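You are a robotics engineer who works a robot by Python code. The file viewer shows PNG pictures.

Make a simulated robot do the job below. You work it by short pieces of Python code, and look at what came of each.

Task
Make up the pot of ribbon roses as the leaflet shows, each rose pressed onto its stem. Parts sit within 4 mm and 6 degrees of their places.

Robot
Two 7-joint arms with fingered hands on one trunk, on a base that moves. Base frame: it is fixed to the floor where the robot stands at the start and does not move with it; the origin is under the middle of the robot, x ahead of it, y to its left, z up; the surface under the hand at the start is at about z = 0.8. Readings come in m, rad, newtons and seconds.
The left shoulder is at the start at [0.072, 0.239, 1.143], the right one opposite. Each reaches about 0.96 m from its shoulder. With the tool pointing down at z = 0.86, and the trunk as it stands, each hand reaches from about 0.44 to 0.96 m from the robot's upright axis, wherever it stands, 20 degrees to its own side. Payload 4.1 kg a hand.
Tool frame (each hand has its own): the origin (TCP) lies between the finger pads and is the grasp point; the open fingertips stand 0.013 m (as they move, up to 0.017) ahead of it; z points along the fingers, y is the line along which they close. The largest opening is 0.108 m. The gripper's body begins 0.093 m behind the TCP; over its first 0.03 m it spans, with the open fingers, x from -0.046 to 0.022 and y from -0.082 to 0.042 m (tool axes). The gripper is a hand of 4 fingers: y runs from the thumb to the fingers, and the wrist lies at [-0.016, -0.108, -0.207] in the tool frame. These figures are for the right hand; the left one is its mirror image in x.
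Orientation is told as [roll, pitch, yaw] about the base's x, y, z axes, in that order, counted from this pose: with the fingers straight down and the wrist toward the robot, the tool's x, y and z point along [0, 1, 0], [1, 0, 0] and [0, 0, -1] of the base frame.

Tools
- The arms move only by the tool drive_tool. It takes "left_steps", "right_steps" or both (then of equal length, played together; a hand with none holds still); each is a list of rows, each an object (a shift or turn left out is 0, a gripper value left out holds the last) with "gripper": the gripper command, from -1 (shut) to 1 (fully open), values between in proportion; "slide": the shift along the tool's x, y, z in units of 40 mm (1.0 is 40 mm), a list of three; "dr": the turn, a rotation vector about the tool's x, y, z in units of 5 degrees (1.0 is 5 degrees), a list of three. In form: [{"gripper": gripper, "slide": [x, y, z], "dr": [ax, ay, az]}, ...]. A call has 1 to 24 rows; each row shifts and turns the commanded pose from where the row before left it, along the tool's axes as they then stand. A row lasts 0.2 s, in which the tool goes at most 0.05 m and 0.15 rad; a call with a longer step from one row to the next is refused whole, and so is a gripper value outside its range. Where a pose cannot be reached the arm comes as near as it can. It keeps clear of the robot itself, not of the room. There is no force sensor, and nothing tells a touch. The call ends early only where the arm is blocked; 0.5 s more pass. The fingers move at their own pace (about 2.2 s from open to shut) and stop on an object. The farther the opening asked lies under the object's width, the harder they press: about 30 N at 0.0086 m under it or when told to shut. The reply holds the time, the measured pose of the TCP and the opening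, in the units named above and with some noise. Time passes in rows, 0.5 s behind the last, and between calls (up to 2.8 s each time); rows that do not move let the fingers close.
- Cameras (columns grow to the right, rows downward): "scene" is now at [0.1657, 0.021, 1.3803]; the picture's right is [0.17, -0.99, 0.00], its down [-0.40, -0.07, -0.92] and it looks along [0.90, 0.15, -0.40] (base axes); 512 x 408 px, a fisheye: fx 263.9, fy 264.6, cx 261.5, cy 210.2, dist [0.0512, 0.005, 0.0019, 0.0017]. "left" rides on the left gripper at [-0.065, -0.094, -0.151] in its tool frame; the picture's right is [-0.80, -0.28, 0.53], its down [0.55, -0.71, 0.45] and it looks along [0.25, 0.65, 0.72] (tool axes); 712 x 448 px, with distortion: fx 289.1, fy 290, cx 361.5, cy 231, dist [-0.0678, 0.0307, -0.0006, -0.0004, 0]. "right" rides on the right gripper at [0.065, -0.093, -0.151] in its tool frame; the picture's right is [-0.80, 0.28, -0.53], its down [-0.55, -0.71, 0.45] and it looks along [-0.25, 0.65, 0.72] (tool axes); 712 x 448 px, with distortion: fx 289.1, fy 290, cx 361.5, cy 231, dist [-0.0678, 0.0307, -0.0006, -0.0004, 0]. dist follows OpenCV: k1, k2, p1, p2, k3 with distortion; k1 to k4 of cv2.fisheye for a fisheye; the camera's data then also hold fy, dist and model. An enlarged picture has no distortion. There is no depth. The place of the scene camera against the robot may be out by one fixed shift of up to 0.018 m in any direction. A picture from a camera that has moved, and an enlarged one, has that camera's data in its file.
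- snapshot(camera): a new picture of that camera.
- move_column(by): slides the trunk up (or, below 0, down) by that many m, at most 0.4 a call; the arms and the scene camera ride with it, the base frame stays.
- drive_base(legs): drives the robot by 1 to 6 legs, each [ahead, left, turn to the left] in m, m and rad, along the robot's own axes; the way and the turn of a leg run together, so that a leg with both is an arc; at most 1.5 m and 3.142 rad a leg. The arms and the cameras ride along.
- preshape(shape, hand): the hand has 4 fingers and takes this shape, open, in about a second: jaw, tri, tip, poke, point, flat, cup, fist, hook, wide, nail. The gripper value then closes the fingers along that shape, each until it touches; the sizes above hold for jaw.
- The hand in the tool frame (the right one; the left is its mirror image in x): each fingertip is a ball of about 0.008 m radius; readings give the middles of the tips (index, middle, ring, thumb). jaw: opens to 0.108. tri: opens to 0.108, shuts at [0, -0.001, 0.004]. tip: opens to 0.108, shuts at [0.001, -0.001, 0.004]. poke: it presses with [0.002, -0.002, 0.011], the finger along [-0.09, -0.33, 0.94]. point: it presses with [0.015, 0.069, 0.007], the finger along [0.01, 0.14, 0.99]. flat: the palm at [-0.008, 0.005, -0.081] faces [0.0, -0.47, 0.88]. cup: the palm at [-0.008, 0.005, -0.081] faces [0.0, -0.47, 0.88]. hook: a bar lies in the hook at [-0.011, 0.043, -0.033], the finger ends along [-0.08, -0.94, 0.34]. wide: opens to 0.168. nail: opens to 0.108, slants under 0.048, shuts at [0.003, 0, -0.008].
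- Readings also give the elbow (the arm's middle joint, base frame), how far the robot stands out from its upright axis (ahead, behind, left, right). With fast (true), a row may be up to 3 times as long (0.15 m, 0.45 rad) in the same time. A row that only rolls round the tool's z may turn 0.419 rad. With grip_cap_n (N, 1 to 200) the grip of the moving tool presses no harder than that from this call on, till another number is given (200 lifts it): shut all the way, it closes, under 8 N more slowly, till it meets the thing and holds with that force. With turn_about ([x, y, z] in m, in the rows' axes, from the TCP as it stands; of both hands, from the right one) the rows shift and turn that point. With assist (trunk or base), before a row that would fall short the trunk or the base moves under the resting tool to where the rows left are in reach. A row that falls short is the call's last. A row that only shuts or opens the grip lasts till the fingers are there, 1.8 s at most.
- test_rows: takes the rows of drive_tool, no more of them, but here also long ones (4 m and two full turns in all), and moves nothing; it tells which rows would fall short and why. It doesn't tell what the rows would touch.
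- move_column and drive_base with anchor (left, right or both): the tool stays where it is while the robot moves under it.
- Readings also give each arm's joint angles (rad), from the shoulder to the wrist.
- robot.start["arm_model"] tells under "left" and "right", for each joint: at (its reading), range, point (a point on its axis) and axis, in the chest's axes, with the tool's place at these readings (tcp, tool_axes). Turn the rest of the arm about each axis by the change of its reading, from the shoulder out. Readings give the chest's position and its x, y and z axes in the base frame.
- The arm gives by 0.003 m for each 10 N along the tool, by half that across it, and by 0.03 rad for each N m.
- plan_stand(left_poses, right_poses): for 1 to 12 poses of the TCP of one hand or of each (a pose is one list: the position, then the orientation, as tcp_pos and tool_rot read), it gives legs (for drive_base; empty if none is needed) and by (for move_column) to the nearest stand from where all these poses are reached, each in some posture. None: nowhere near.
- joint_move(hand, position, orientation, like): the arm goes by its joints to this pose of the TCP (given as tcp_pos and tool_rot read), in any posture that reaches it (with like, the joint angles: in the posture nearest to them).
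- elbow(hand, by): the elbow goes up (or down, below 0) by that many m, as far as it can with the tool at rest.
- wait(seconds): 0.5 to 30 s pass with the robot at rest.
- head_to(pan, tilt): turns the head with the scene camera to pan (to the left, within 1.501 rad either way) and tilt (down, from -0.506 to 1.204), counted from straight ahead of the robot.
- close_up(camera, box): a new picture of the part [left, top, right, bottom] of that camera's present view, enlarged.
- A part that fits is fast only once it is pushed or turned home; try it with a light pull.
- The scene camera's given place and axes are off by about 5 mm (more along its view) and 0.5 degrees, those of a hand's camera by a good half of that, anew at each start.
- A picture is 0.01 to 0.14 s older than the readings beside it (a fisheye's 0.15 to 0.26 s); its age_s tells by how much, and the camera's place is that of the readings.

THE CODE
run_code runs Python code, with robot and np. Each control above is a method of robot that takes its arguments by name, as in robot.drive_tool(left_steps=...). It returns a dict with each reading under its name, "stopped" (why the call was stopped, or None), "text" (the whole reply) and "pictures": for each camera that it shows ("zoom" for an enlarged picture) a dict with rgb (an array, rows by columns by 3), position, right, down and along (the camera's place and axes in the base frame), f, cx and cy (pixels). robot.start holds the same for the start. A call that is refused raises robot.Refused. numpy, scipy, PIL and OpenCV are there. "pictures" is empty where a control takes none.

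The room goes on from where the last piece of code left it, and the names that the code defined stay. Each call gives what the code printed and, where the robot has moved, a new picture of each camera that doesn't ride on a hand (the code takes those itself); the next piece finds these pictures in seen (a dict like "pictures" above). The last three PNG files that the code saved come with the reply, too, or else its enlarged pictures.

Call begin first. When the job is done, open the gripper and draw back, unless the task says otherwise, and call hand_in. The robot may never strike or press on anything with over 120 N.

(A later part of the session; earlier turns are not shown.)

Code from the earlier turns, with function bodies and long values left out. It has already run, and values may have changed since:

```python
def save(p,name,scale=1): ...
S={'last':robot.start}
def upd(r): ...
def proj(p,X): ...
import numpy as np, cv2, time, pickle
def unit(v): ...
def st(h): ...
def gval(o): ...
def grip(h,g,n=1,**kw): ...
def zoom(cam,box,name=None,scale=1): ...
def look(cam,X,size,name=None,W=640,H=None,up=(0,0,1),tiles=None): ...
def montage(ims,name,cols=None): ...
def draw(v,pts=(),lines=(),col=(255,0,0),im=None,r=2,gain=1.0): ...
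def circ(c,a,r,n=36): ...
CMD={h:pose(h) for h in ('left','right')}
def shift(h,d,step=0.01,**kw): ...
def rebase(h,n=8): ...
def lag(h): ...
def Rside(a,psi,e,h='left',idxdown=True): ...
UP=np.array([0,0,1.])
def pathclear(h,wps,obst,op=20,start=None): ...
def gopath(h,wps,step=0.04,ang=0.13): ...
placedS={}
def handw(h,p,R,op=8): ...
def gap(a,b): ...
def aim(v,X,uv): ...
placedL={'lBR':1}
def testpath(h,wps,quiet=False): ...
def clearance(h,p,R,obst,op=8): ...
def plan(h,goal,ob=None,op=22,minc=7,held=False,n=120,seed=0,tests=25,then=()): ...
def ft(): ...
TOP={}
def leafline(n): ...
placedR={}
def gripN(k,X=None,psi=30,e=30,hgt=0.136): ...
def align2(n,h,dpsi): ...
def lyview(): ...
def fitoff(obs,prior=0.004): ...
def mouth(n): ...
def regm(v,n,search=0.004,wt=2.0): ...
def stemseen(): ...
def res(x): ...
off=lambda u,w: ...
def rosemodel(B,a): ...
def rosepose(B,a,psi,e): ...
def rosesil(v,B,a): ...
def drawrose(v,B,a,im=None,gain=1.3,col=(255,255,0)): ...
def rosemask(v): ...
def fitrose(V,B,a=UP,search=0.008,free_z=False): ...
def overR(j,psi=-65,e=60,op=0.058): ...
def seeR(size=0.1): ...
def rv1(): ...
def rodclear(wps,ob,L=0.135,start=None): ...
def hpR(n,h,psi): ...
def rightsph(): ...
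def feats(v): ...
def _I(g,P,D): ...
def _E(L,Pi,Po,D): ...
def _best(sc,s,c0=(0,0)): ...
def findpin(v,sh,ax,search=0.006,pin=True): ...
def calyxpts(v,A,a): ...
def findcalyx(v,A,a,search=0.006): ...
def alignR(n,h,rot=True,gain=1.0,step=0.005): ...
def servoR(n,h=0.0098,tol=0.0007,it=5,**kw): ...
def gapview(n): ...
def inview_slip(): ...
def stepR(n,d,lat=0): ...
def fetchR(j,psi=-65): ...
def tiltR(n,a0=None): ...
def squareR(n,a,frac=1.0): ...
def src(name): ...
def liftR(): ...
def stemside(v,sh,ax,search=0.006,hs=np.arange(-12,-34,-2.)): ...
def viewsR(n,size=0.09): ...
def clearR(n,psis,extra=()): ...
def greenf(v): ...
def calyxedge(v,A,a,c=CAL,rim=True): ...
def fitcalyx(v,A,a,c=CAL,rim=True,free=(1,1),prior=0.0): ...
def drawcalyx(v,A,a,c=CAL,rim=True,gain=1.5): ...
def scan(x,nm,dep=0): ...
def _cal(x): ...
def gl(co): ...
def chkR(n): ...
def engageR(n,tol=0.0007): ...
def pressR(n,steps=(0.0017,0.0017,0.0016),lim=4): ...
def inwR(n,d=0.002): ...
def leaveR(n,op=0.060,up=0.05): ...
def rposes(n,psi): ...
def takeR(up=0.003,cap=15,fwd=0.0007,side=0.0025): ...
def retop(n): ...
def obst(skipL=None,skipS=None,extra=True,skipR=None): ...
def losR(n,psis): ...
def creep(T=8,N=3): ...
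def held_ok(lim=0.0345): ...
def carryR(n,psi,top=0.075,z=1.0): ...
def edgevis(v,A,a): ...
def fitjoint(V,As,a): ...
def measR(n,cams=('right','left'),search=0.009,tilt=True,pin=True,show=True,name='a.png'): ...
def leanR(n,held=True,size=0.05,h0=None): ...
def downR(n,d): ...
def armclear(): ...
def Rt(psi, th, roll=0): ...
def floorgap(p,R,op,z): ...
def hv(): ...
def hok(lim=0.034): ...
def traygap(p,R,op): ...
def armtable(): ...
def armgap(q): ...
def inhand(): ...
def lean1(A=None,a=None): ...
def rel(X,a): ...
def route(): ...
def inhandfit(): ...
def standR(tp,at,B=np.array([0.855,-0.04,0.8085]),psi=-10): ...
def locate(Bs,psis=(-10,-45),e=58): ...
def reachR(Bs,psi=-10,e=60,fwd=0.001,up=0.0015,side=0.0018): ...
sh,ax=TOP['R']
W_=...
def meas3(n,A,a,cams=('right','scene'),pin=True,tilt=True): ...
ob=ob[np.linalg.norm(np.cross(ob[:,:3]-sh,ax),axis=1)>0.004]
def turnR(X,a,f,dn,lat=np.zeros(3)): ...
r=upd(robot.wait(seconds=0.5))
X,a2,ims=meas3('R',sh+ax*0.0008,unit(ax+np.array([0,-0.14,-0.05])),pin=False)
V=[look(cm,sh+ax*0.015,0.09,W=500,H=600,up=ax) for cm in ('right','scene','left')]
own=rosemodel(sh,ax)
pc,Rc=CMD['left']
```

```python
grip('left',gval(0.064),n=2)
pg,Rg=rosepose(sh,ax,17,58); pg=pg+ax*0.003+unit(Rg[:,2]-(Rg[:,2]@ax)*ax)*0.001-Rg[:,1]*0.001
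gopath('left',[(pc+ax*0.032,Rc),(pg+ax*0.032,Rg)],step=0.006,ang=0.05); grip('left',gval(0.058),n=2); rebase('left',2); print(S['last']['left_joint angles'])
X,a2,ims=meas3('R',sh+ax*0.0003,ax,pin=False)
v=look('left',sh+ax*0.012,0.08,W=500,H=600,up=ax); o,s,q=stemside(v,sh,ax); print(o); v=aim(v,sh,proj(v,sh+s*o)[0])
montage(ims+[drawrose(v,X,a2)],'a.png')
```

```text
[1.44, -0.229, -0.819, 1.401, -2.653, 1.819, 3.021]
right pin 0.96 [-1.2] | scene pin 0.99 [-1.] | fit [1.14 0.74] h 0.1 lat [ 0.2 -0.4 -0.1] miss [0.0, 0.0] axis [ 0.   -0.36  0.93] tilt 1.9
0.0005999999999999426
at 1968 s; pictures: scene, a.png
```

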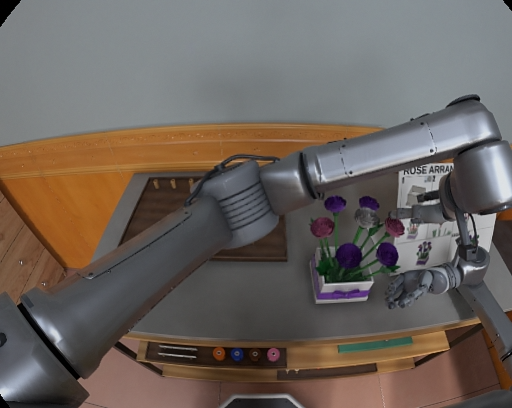

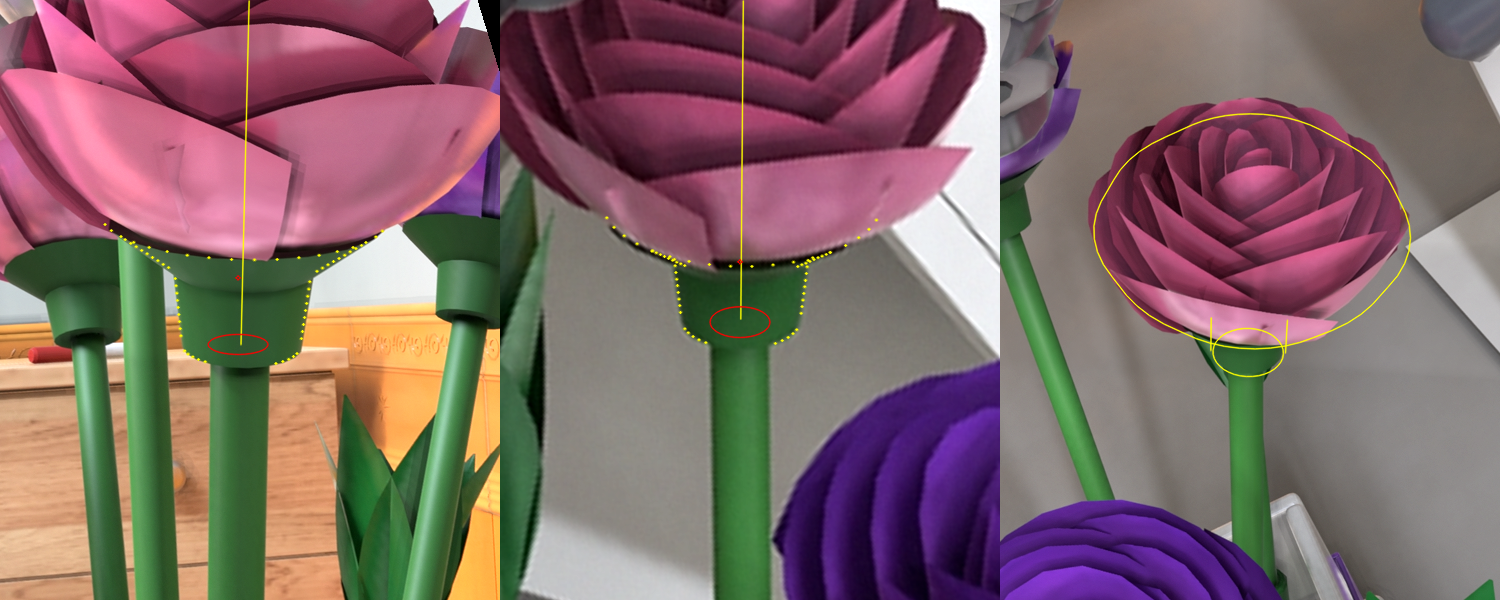

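```python
pg,Rg=rosepose(sh,a2,17,58); pg=pg+a2*0.003+unit(Rg[:,2]-(Rg[:,2]@a2)*a2)*0.0005-Rg[:,1]*0.001
gopath('left',[(pg+ax*0.012,Rg)],step=0.007); rebase('left',2); gopath('left',[(pg,Rg)],step=0.005); robot.wait(seconds=0.5); rel(sh,a2)
V=[look(cm,sh+ax*0.02,0.09,W=480,H=480,up=ax) for cm in ('scene',)]
montage([rv1()]+[drawrose(v,sh,a2) for v in V],'a.png')
```

```text
tips: height [23.1 33.  31.5] forward 1.8, toward fingers 1.3
at 1971 s; pictures: scene, a.png
```

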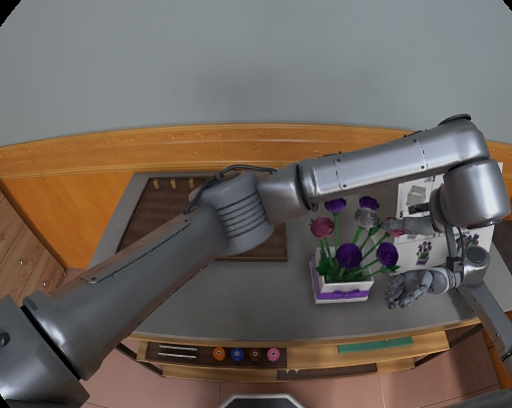

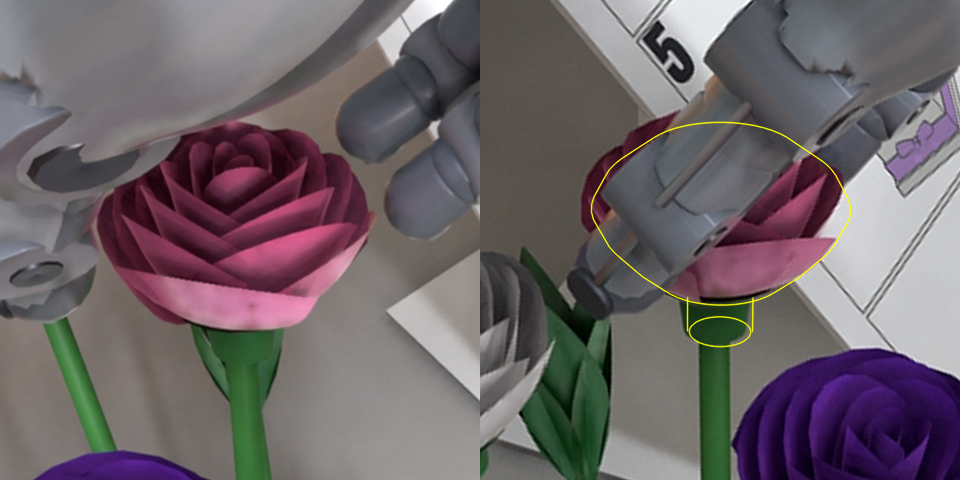

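```python
shift('left',-Rg[:,1]*0.0032,step=0.002); robot.wait(seconds=0.5); i0=rv1()
r=grip('left',-1,n=3,grip_cap_n=3); o1=r['left_opening']; r=grip('left',-1,n=3,grip_cap_n=15); print(o1,r['left_opening'],ft())
X,a2,ims=meas3('R',sh+ax*0.0003,a2,pin=False); montage([i0,rv1()],'b.png'); montage(ims,'a.png')
```

```text
0.0404 0.0369 [[-10.1, 26.2, 3.1], [8.6, 27.0, 4.4], [1.8, -27.8, 2.8]]
right pin 0.96 [-4.3] | scene pin 0.97 [0.6] | fit [0.58 0.68] h -0.5 lat [-0.5  0.8  0.3] miss [0.7, 0.7] axis [-0.05 -0.31  0.95] tilt 2.2
at 1975 s; pictures: scene, b.png, a.png
```

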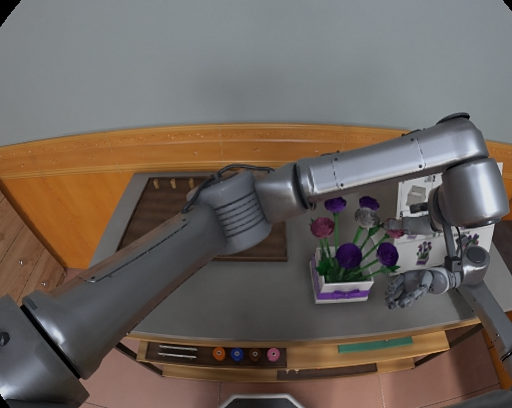

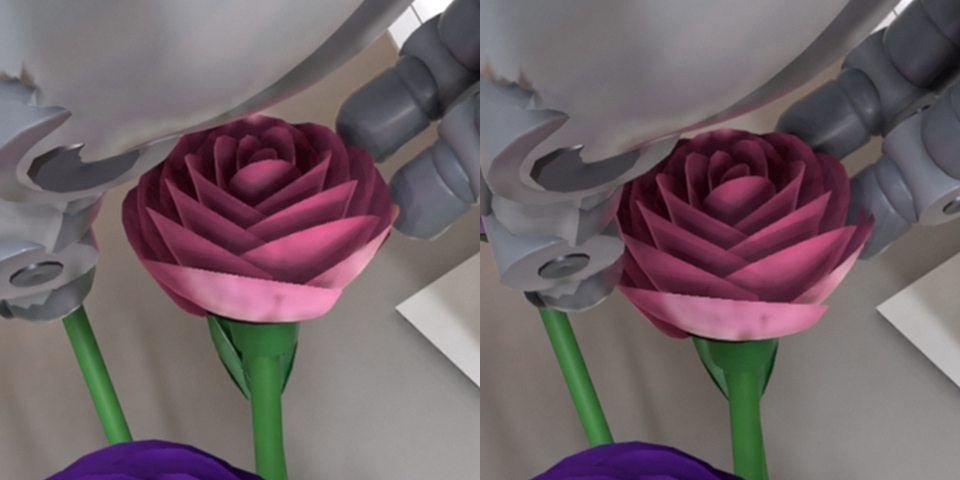

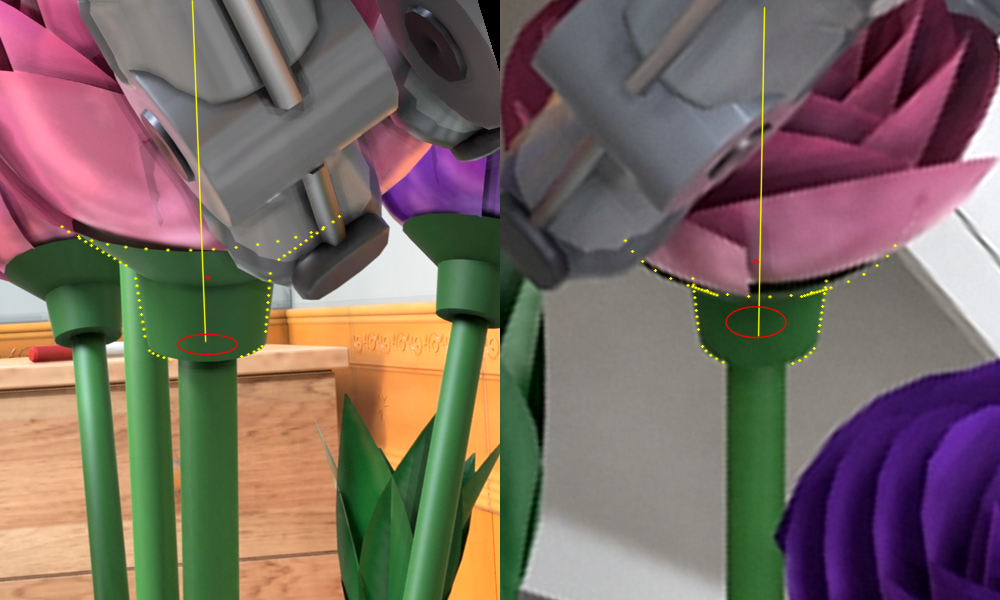

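```python
shift('left',[0.002,0,0],step=0.002); ims=[]; l0=lag('left')@ax; print('lag0 %.1f'%l0)
def stepM(d):
    global X,a2
    shift('left',-ax*d,step=0.002); r=upd(robot.wait(seconds=0.5)); print('down %.1f lag %.1f open %.1f |'%(d*1e3,lag('left')@ax,r['left_opening']*1e3),end=' ')
    X,a2,im=meas3('R',sh+ax*max(0,(X-sh)@ax-d),a2,pin=False); return np.concatenate([i[120:520,90:410] for i in im],0)
for d in (0.0017,0.0017,0.0015):
    ims.append(stepM(d))
    if np.degrees(np.arccos(a2@ax))>5: break
montage(ims,'a.png')
```

```text
lag0 0.4
down 1.7 lag 1.7 open 37.2 | right pin 0.96 [-3.4] | scene pin 0.99 [-0.3] | fit [0.65 0.71] h -0.5 lat [-0.2  0.7  0.3] miss [0.6, 0.6] axis [-0.04 -0.32  0.95] tilt 1.7
down 1.7 lag 3.0 open 37.4 | right pin 0.96 [-3.6] | scene pin 0.94 [-0.2] | fit [0.63 0.69] h -0.7 lat [-0.2  0.8  0.3] miss [0.6, 0.6] axis [-0.04 -0.32  0.95] tilt 1.7
down 1.5 lag 4.2 open 38.0 | right pin 0.96 [-4.4] | scene pin 0.92 [0.6] | fit [0.59 0.71] h -1.0 lat [-0.3  0.8  0.3] miss [0.6, 0.6] axis [-0.04 -0.32  0.95] tilt 1.9
at 1979 s; pictures: scene, a.png
```

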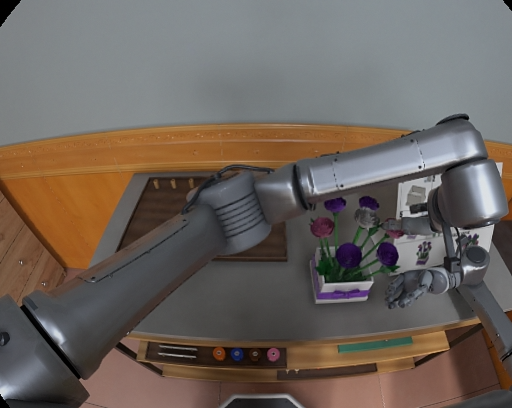

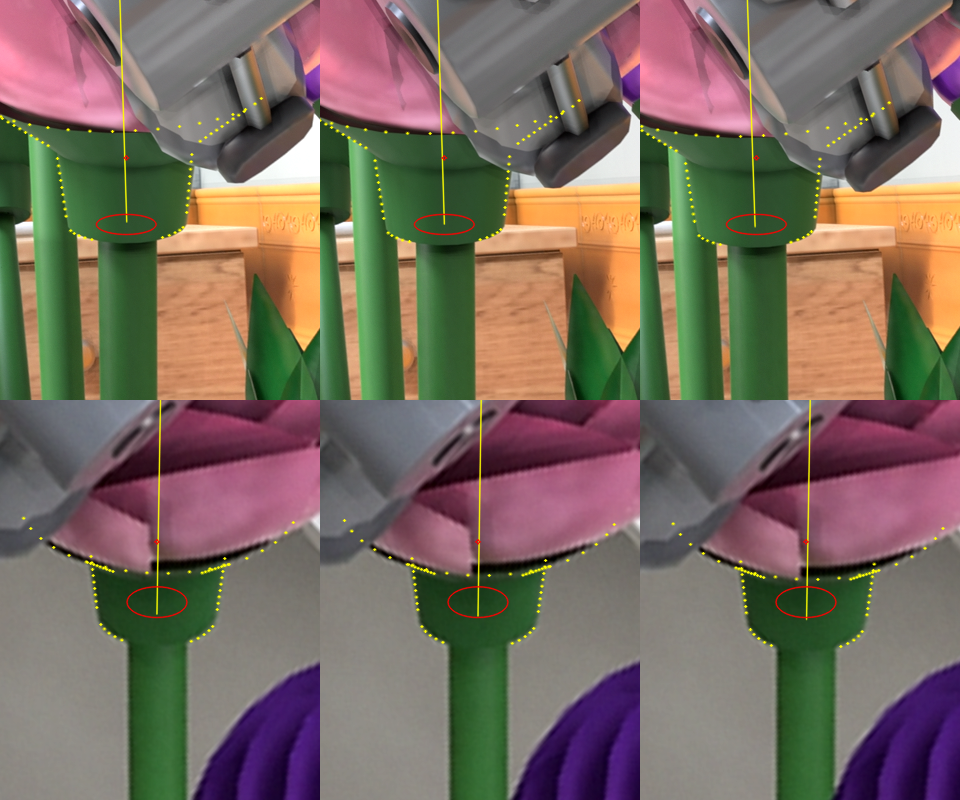

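```python
ims=[stepM(-0.004)]; X=sh+ax*0.0; ims.append(stepM(-0.0042)); montage(ims,'a.png')
```

```text
down -4.0 lag 0.5 open 37.9 | right pin 0.96 [-3.9] | scene pin 0.95 [0.1] | fit [0.6 0.7] h -0.6 lat [-0.2  0.9  0.3] miss [0.6, 0.6] axis [-0.05 -0.32  0.95] tilt 2.1
down -4.2 lag 1.2 open 37.5 | right pin 0.96 [-4.] | scene pin 0.99 [0.5] | fit [0.41 0.7 ] h 2.9 lat [-0.3  0.8  0.3] miss [0.5, 0.5] axis [-0.04 -0.32  0.95] tilt 1.6
at 1983 s; pictures: scene, a.png
```

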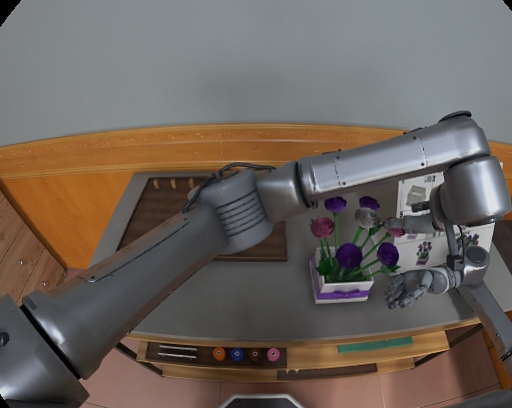

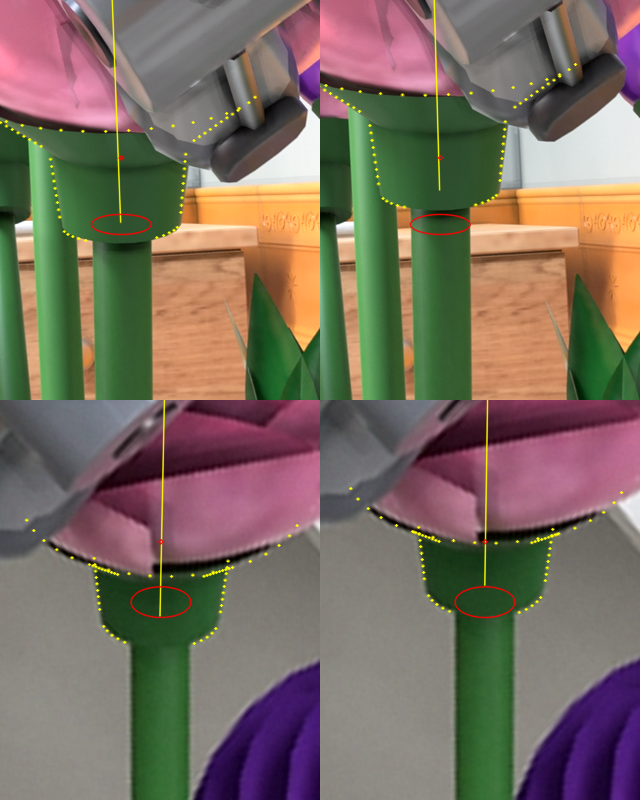

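```python
shift('left',[0.002,0,0],step=0.002); i0=stepM(0.004)
p,R=CMD['left']; print([round(gap(handw('left',p+ax*h,R,58),ob)*1e3) for h in (0,0.01,0.02,0.05)])
grip('left',gval(0.058),n=2); gopath('left',[(p+ax*0.055,R)],step=0.008); placedR['R']=0; r=upd(robot.wait(seconds=1.0))
X,a2,ims=meas3('R',sh,ax,pin=False); montage(ims,'a.png')
```

```text
down 4.0 lag 2.1 open 37.6 | right pin 0.96 [-3.] | scene pin 0.99 [-0.] | fit [0.69 0.69] h -0.3 lat [-0.   0.5  0.2] miss [0.4, 0.4] axis [-0.04 -0.32  0.95] tilt 1.4
[10, 13, 16, 37]
right pin 0.94 [-2.8] | scene pin 0.97 [0.2] | fit [0.85 0.69] h -0.0 lat [-0.1  0.3  0.1] miss [0.2, 0.2] axis [-0.01 -0.34  0.94] tilt 0.8
at 1990 s; pictures: scene, a.png
```

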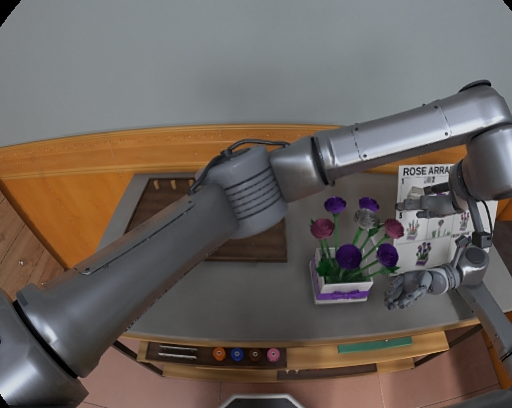

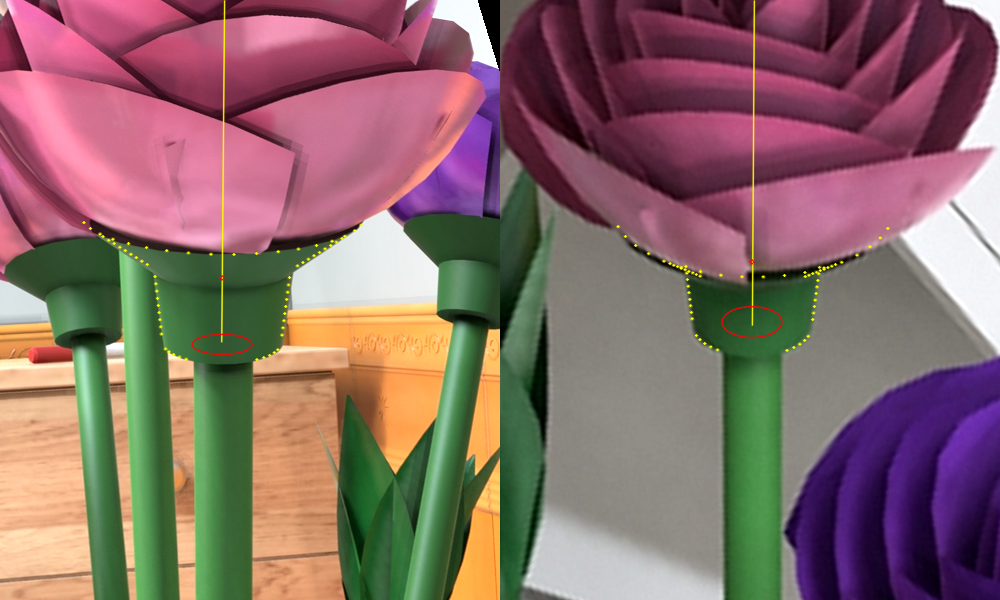

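```python
p,R=CMD['left']; ob=np.r_[obst(),rightsph()]
W2=[(p+UP*0.04,R),W_[1],W_[0]]; print(pathclear('left',W2,ob,58)); gopath('left',W2,step=0.025,ang=0.08); robot.wait(seconds=0.6); armclear()
c=np.array([0.703,-0.241,0.95])
vs_=look('scene',c,0.30,W=900,H=900); montage([draw(vs_,[],gain=1.3)],'a.png')
z=zoom('scene',[385,155,510,285]); save(z,'b.png',2)
```

```text
[43, 63, 67]
arm clear 210 [ 1.164  0.45  -0.588  1.627 -2.04   1.356  2.491] [0.5646, 0.4639, 1.1134]
at 1994 s; pictures: scene, a.png, b.png
```

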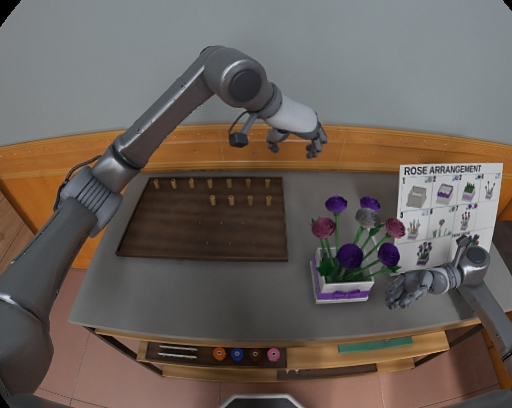

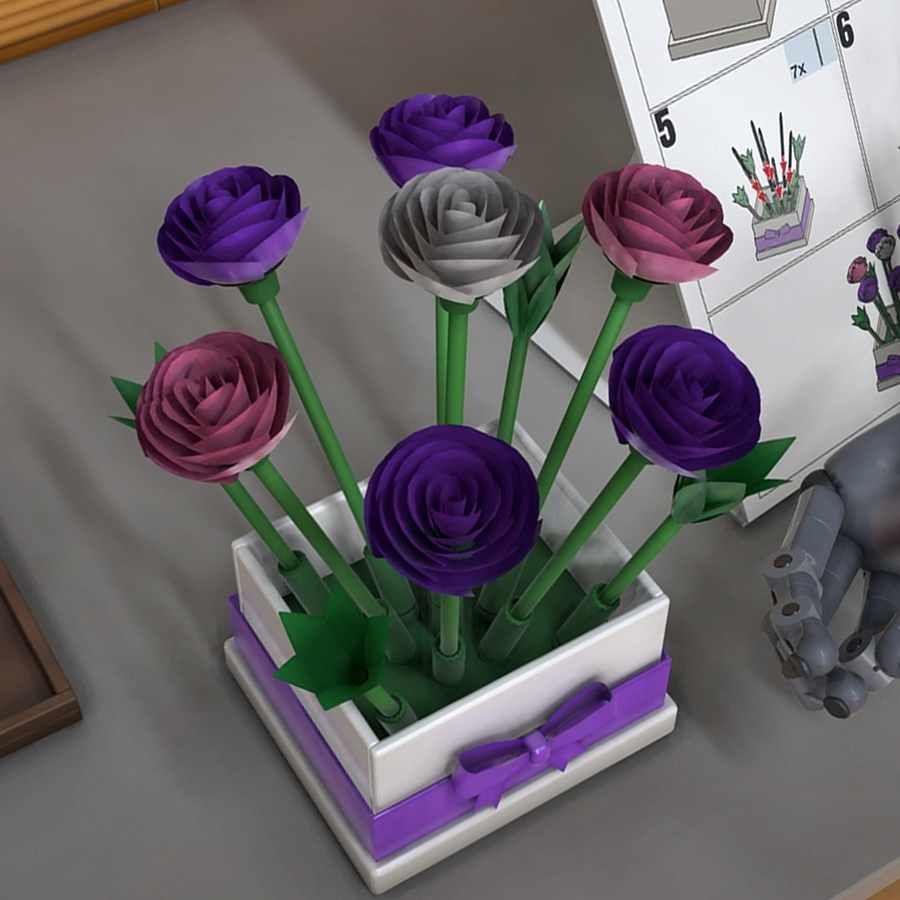

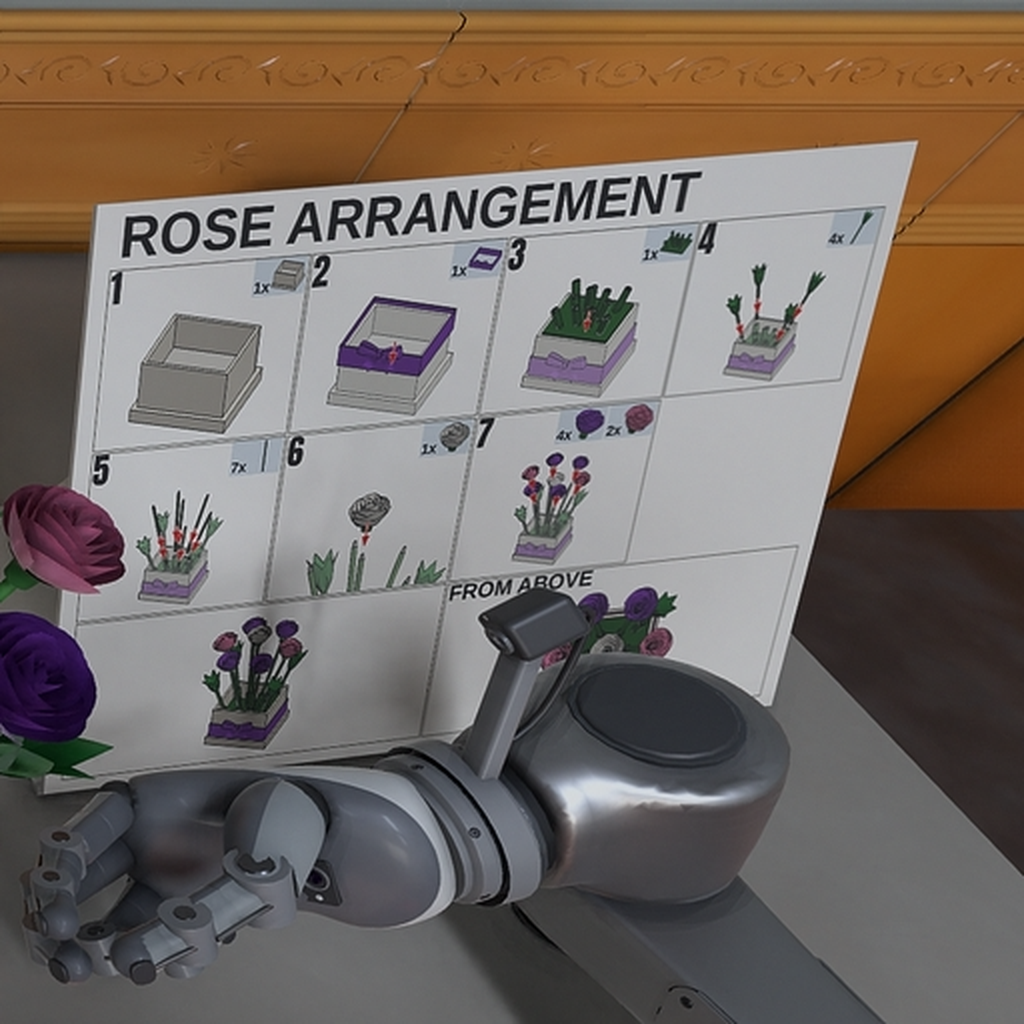

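```python
print(src('leafline'),src('mouth'),src('stemline'),placedL,placedS)
g=(np.array([0.70,-0.02,1.0]),Rside(UP,-55,35))
w=plan('left',g,np.r_[obst(),rightsph()],op=58,minc=40); gopath('left',w,step=0.025,ang=0.1); robot.wait(seconds=0.8); armclear()
def over(v):
    im=draw(v,[],gain=1.4)
    for n in TOP: im=drawrose(v,*TOP[n],im=im)
    im=draw(v,[],[circ(*mouth(n),0.0055) for n in TOP]+[[leafline(n)[0],leafline(n)[0]+leafline(n)[1]*0.12] for n in placedL],im=im)
    return im
VF=[look(cm,c+[0,0,0.01],0.28,W=900,H=900) for cm in ('left','scene')]
montage([over(v) for v in VF],'a.png')
```

```text
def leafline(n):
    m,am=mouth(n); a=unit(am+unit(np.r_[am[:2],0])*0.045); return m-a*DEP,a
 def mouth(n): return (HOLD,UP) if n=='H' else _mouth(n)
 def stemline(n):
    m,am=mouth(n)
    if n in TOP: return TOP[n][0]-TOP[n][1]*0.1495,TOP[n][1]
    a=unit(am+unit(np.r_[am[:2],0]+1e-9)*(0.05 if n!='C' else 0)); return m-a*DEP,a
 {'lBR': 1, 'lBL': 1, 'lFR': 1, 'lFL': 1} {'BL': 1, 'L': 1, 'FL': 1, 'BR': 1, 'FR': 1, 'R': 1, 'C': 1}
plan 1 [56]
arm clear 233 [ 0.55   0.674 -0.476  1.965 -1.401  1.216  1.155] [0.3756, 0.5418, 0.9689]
at 1997 s; pictures: scene, a.png
```

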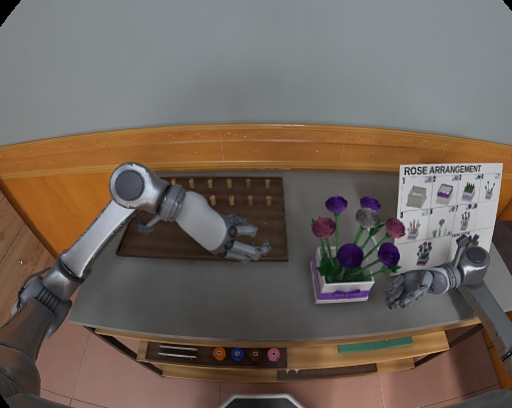

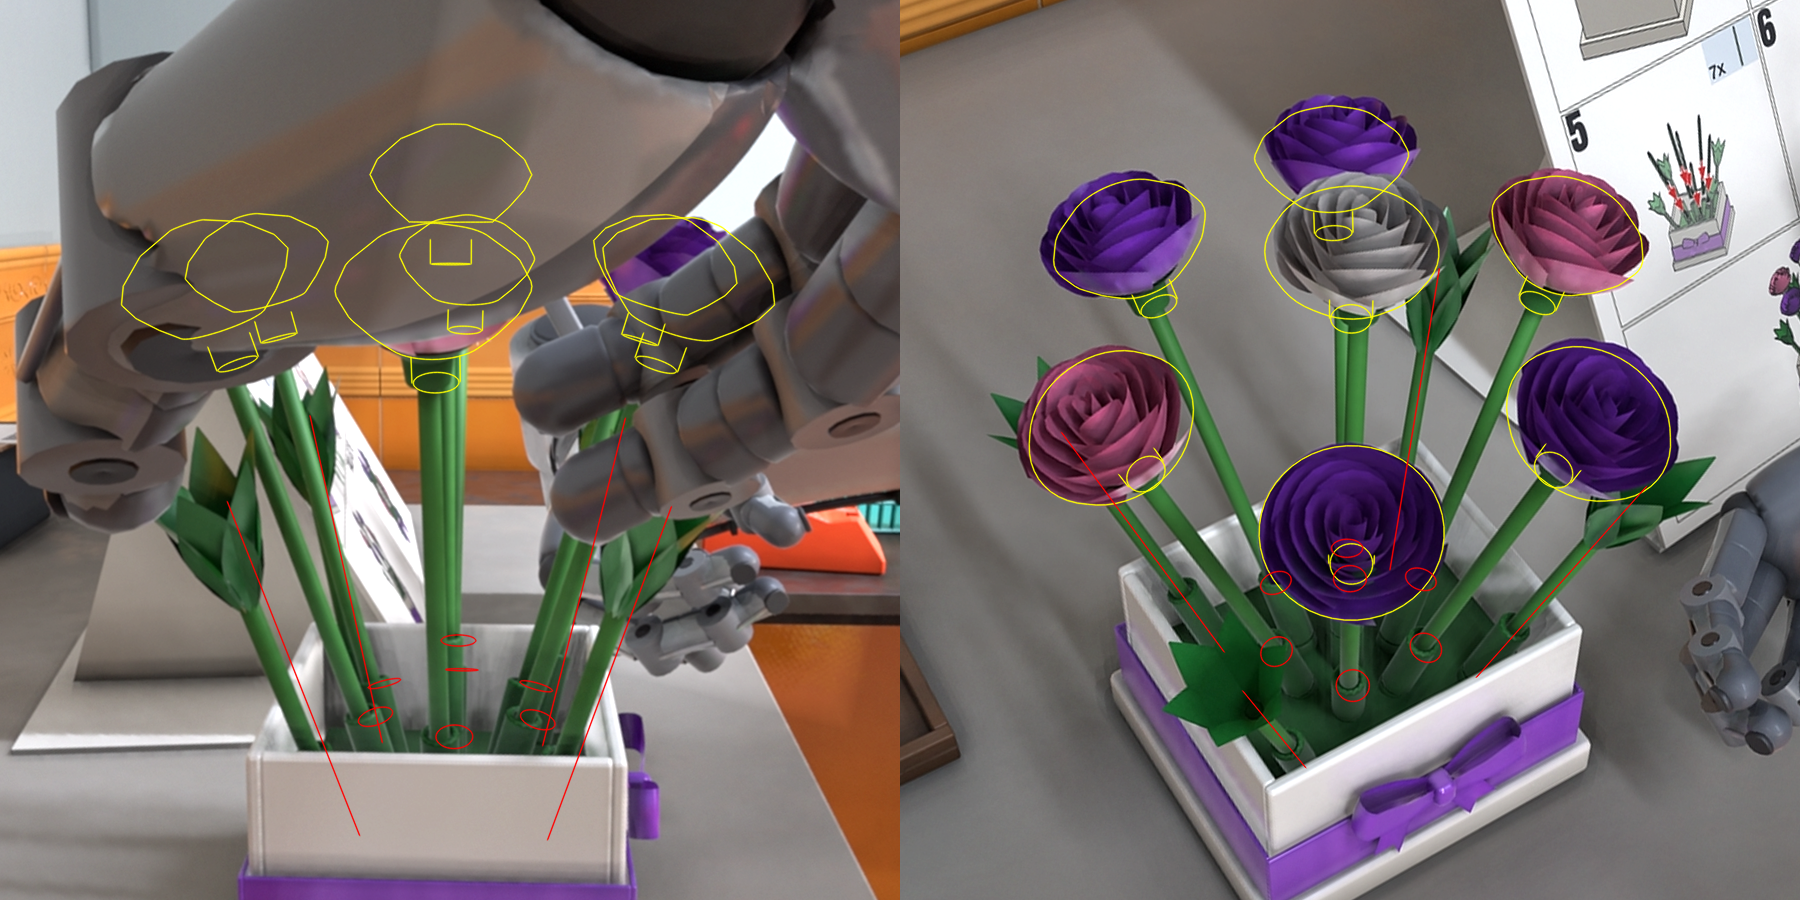

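```python
g=(np.array([0.66,-0.03,1.085]),Rside(UP,-45,35)); print(pathclear('left',[g],obst(),58)); gopath('left',[g],step=0.02,ang=0.08); robot.wait(seconds=0.8)
v=look('left',np.array([0.703,-0.241,1.0]),0.24,W=1200,H=700); im=draw(v,[],gain=1.4)
montage([im],'a.png')
o=[]
for n in TOP:
    s_,a_=TOP[n]; v=look('left',s_+a_*0.004,0.05,W=270,H=330,up=a_); oo,s,q=stemside(v,s_,a_,0.005,hs=np.arange(-8,-20,-1.)); v=aim(v,s_,proj(v,s_+s*oo)[0]); im=drawrose(v,s_,a_); cv2.putText(im,n,(5,320),0,0.8,(255,255,0),2); o.append(im)
montage(o,'b.png')
v=look('right',np.array([0.703,-0.241,0.845]),0.17,W=900,H=640); montage([draw(v,[],gain=1.3)],'c.png')
```

```text
[87]
at 1999 s; pictures: scene, a.png, b.png, c.png
```

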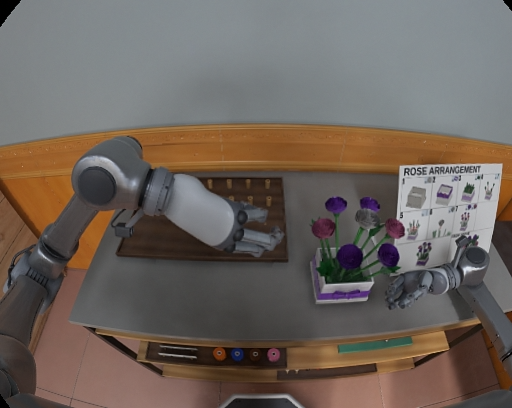

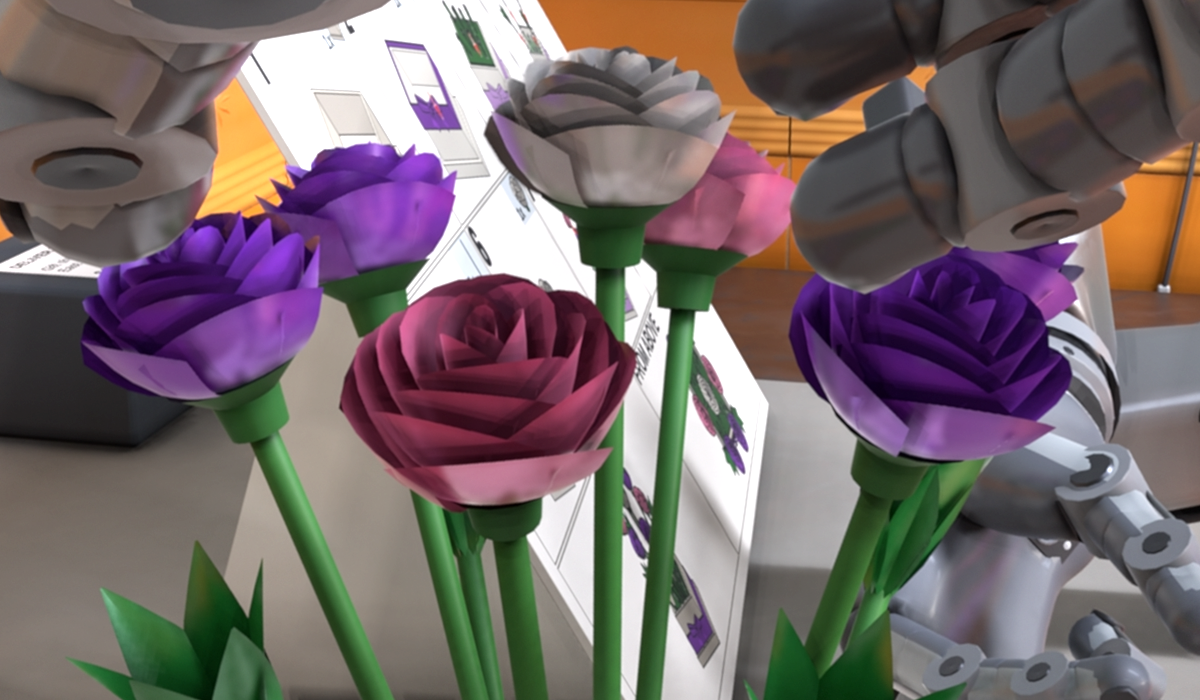

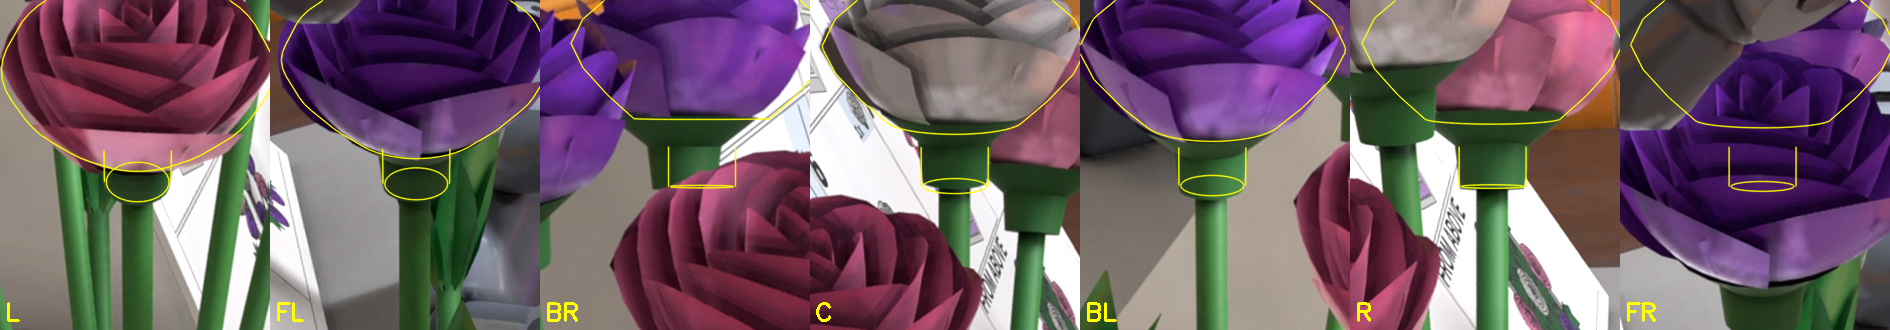

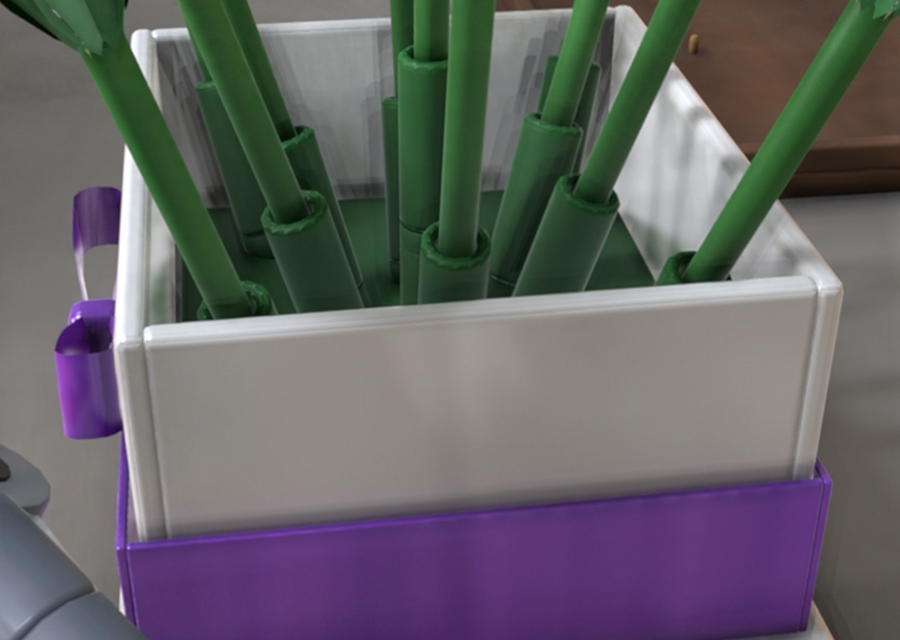

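```python
ob=obst()
p,R=CMD['right']; wr_=[(p+[-0.05,-0.03,0.01],R),(p+[-0.09,-0.08,0.07],R)]
print(pathclear('right',wr_,ob,8),round(clearance('right',*wr_[-1],ob,108)*1e3),testpath('right',wr_))
pl,Rl=CMD['left']; wl_=[(pl+[0.0,0.17,0.0],Rl)]; print(pathclear('left',wl_,ob,58),testpath('left',wl_))
gopath('left',wl_,step=0.025); gopath('right',wr_,step=0.015)
grip('left',1.0,n=3,grip_cap_n=200); grip('right',1.0,n=3); r=upd(robot.wait(seconds=3)); print(r['left_opening'],r['right_opening']); st('left'); st('right')
montage([over(look('scene',c+[0,0,0.01],0.30,W=900,H=900))],'a.png'); save(zoom('scene',[385,155,510,285]),'b.png',2); save(zoom('scene',[60,150,512,400]),'c.png',2)
```

```text
[36, 51] 93 True
[121] True
0.1051 0.1039
left p [0.6563 0.1411 1.0861] rpy [  54.77    0.   -134.99] open 0.1051 q [0.305, 0.976, -0.026, 2.157, -1.15, 1.304, 1.234] t 2013.9
right p [ 0.4985 -0.4136  0.9749] rpy [99.64 41.83 43.54] open 0.1039 q [-0.36, 1.026, 0.127, 1.674, -0.878, 1.742, -2.7] t 2013.9
at 2014 s; pictures: scene, a.png, b.png, c.png
```

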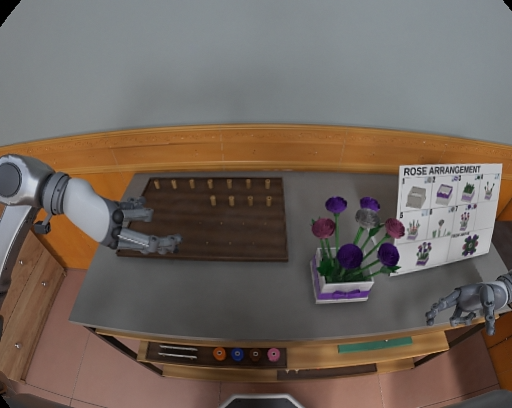

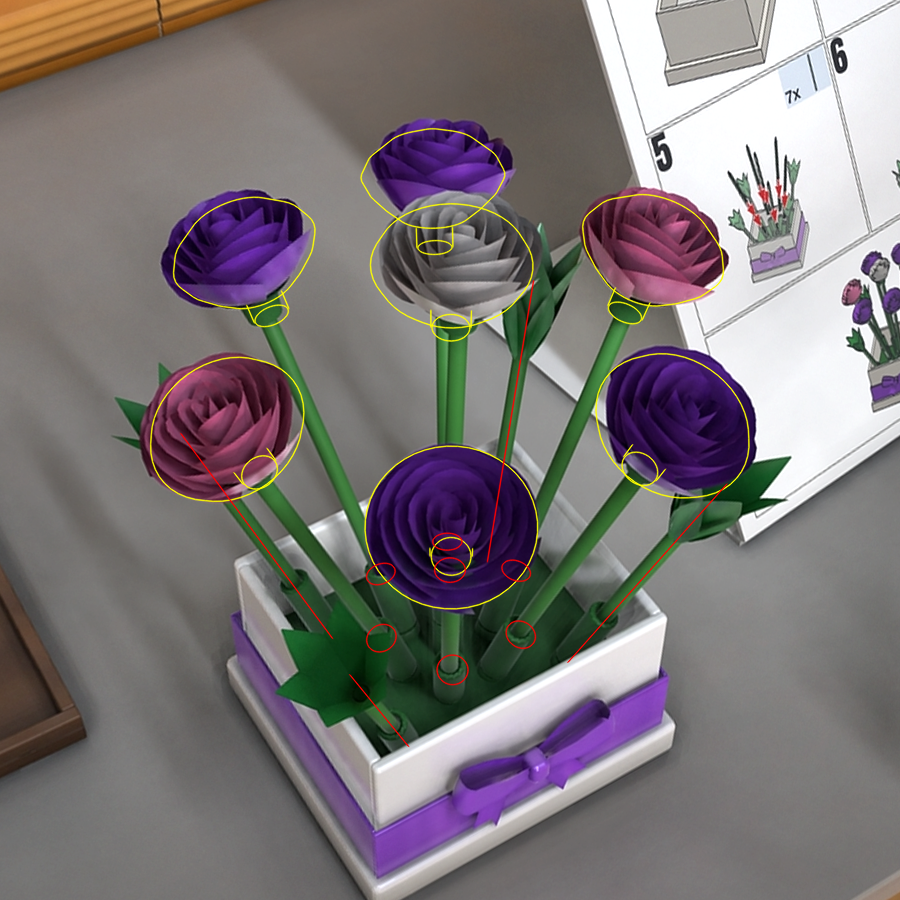

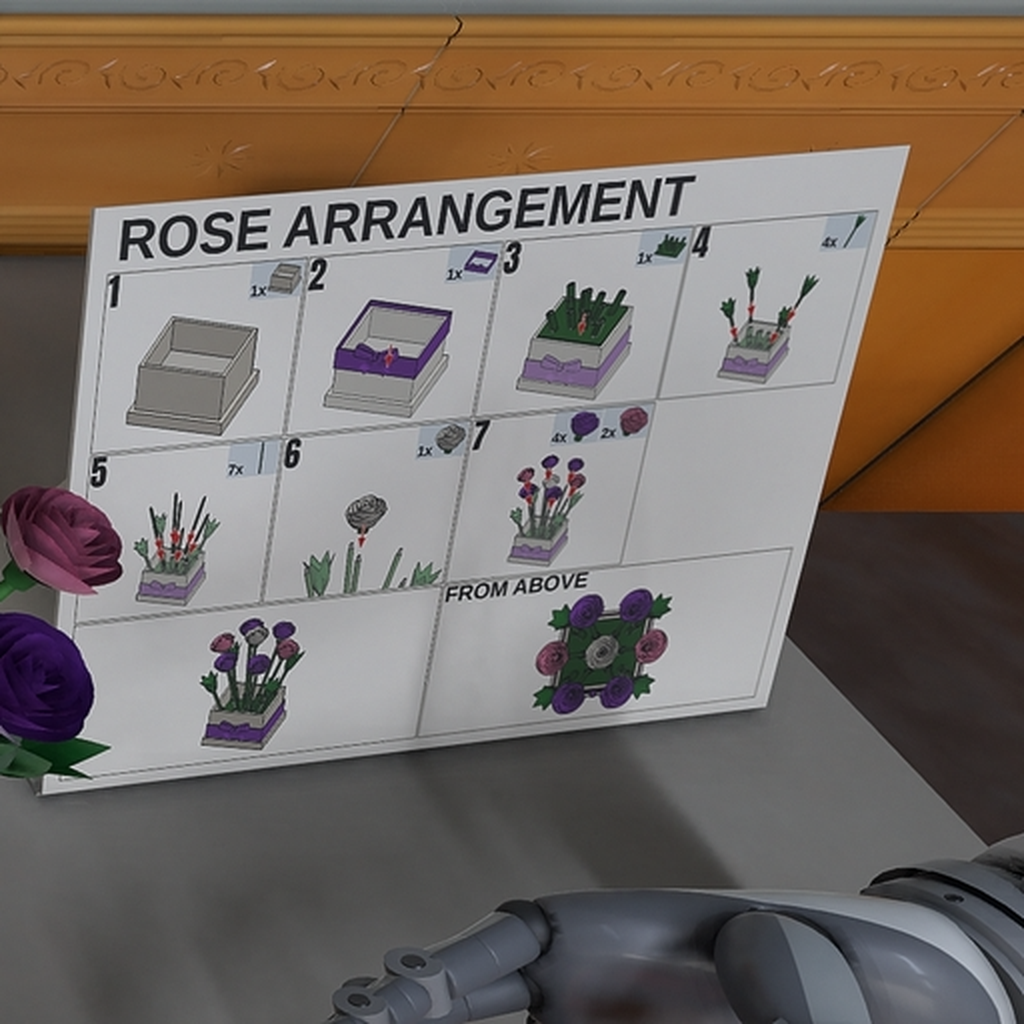

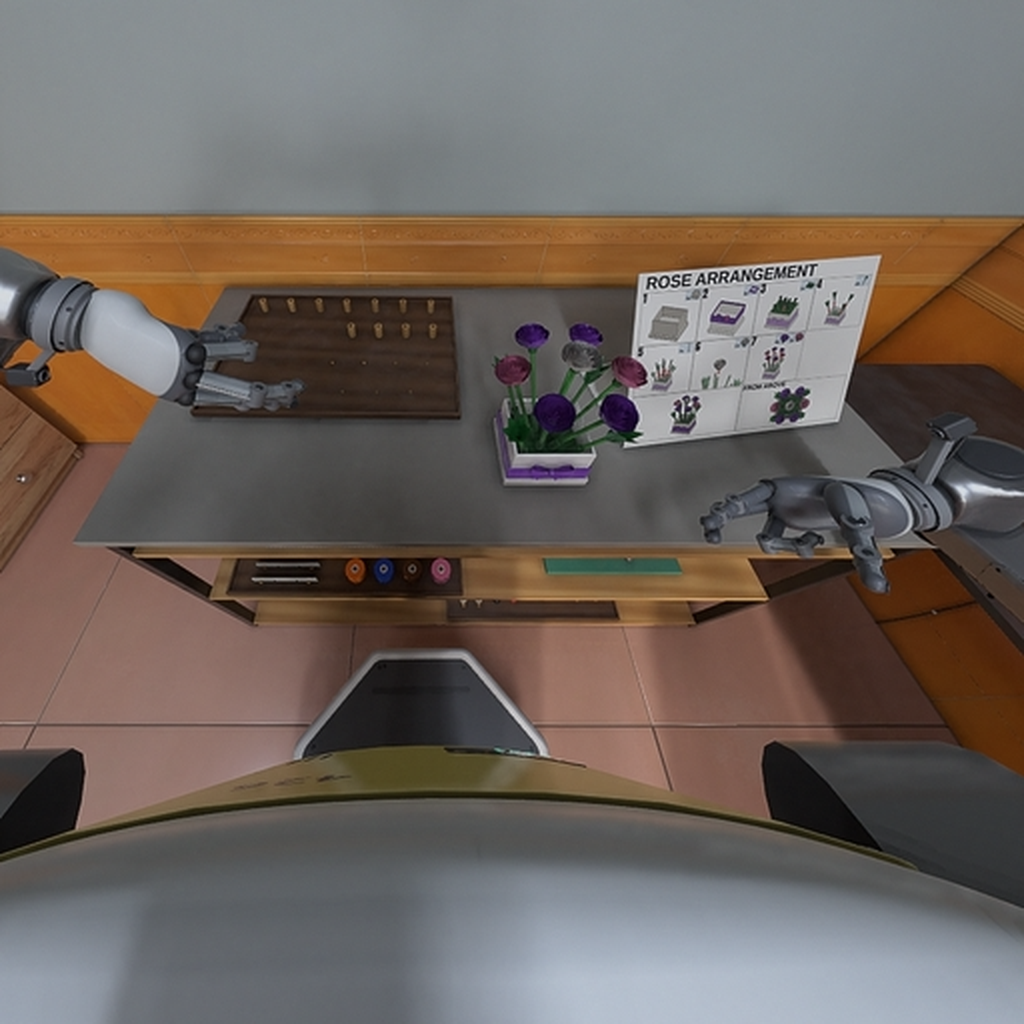

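Request:
hand_in()

```text
Handed in.
```

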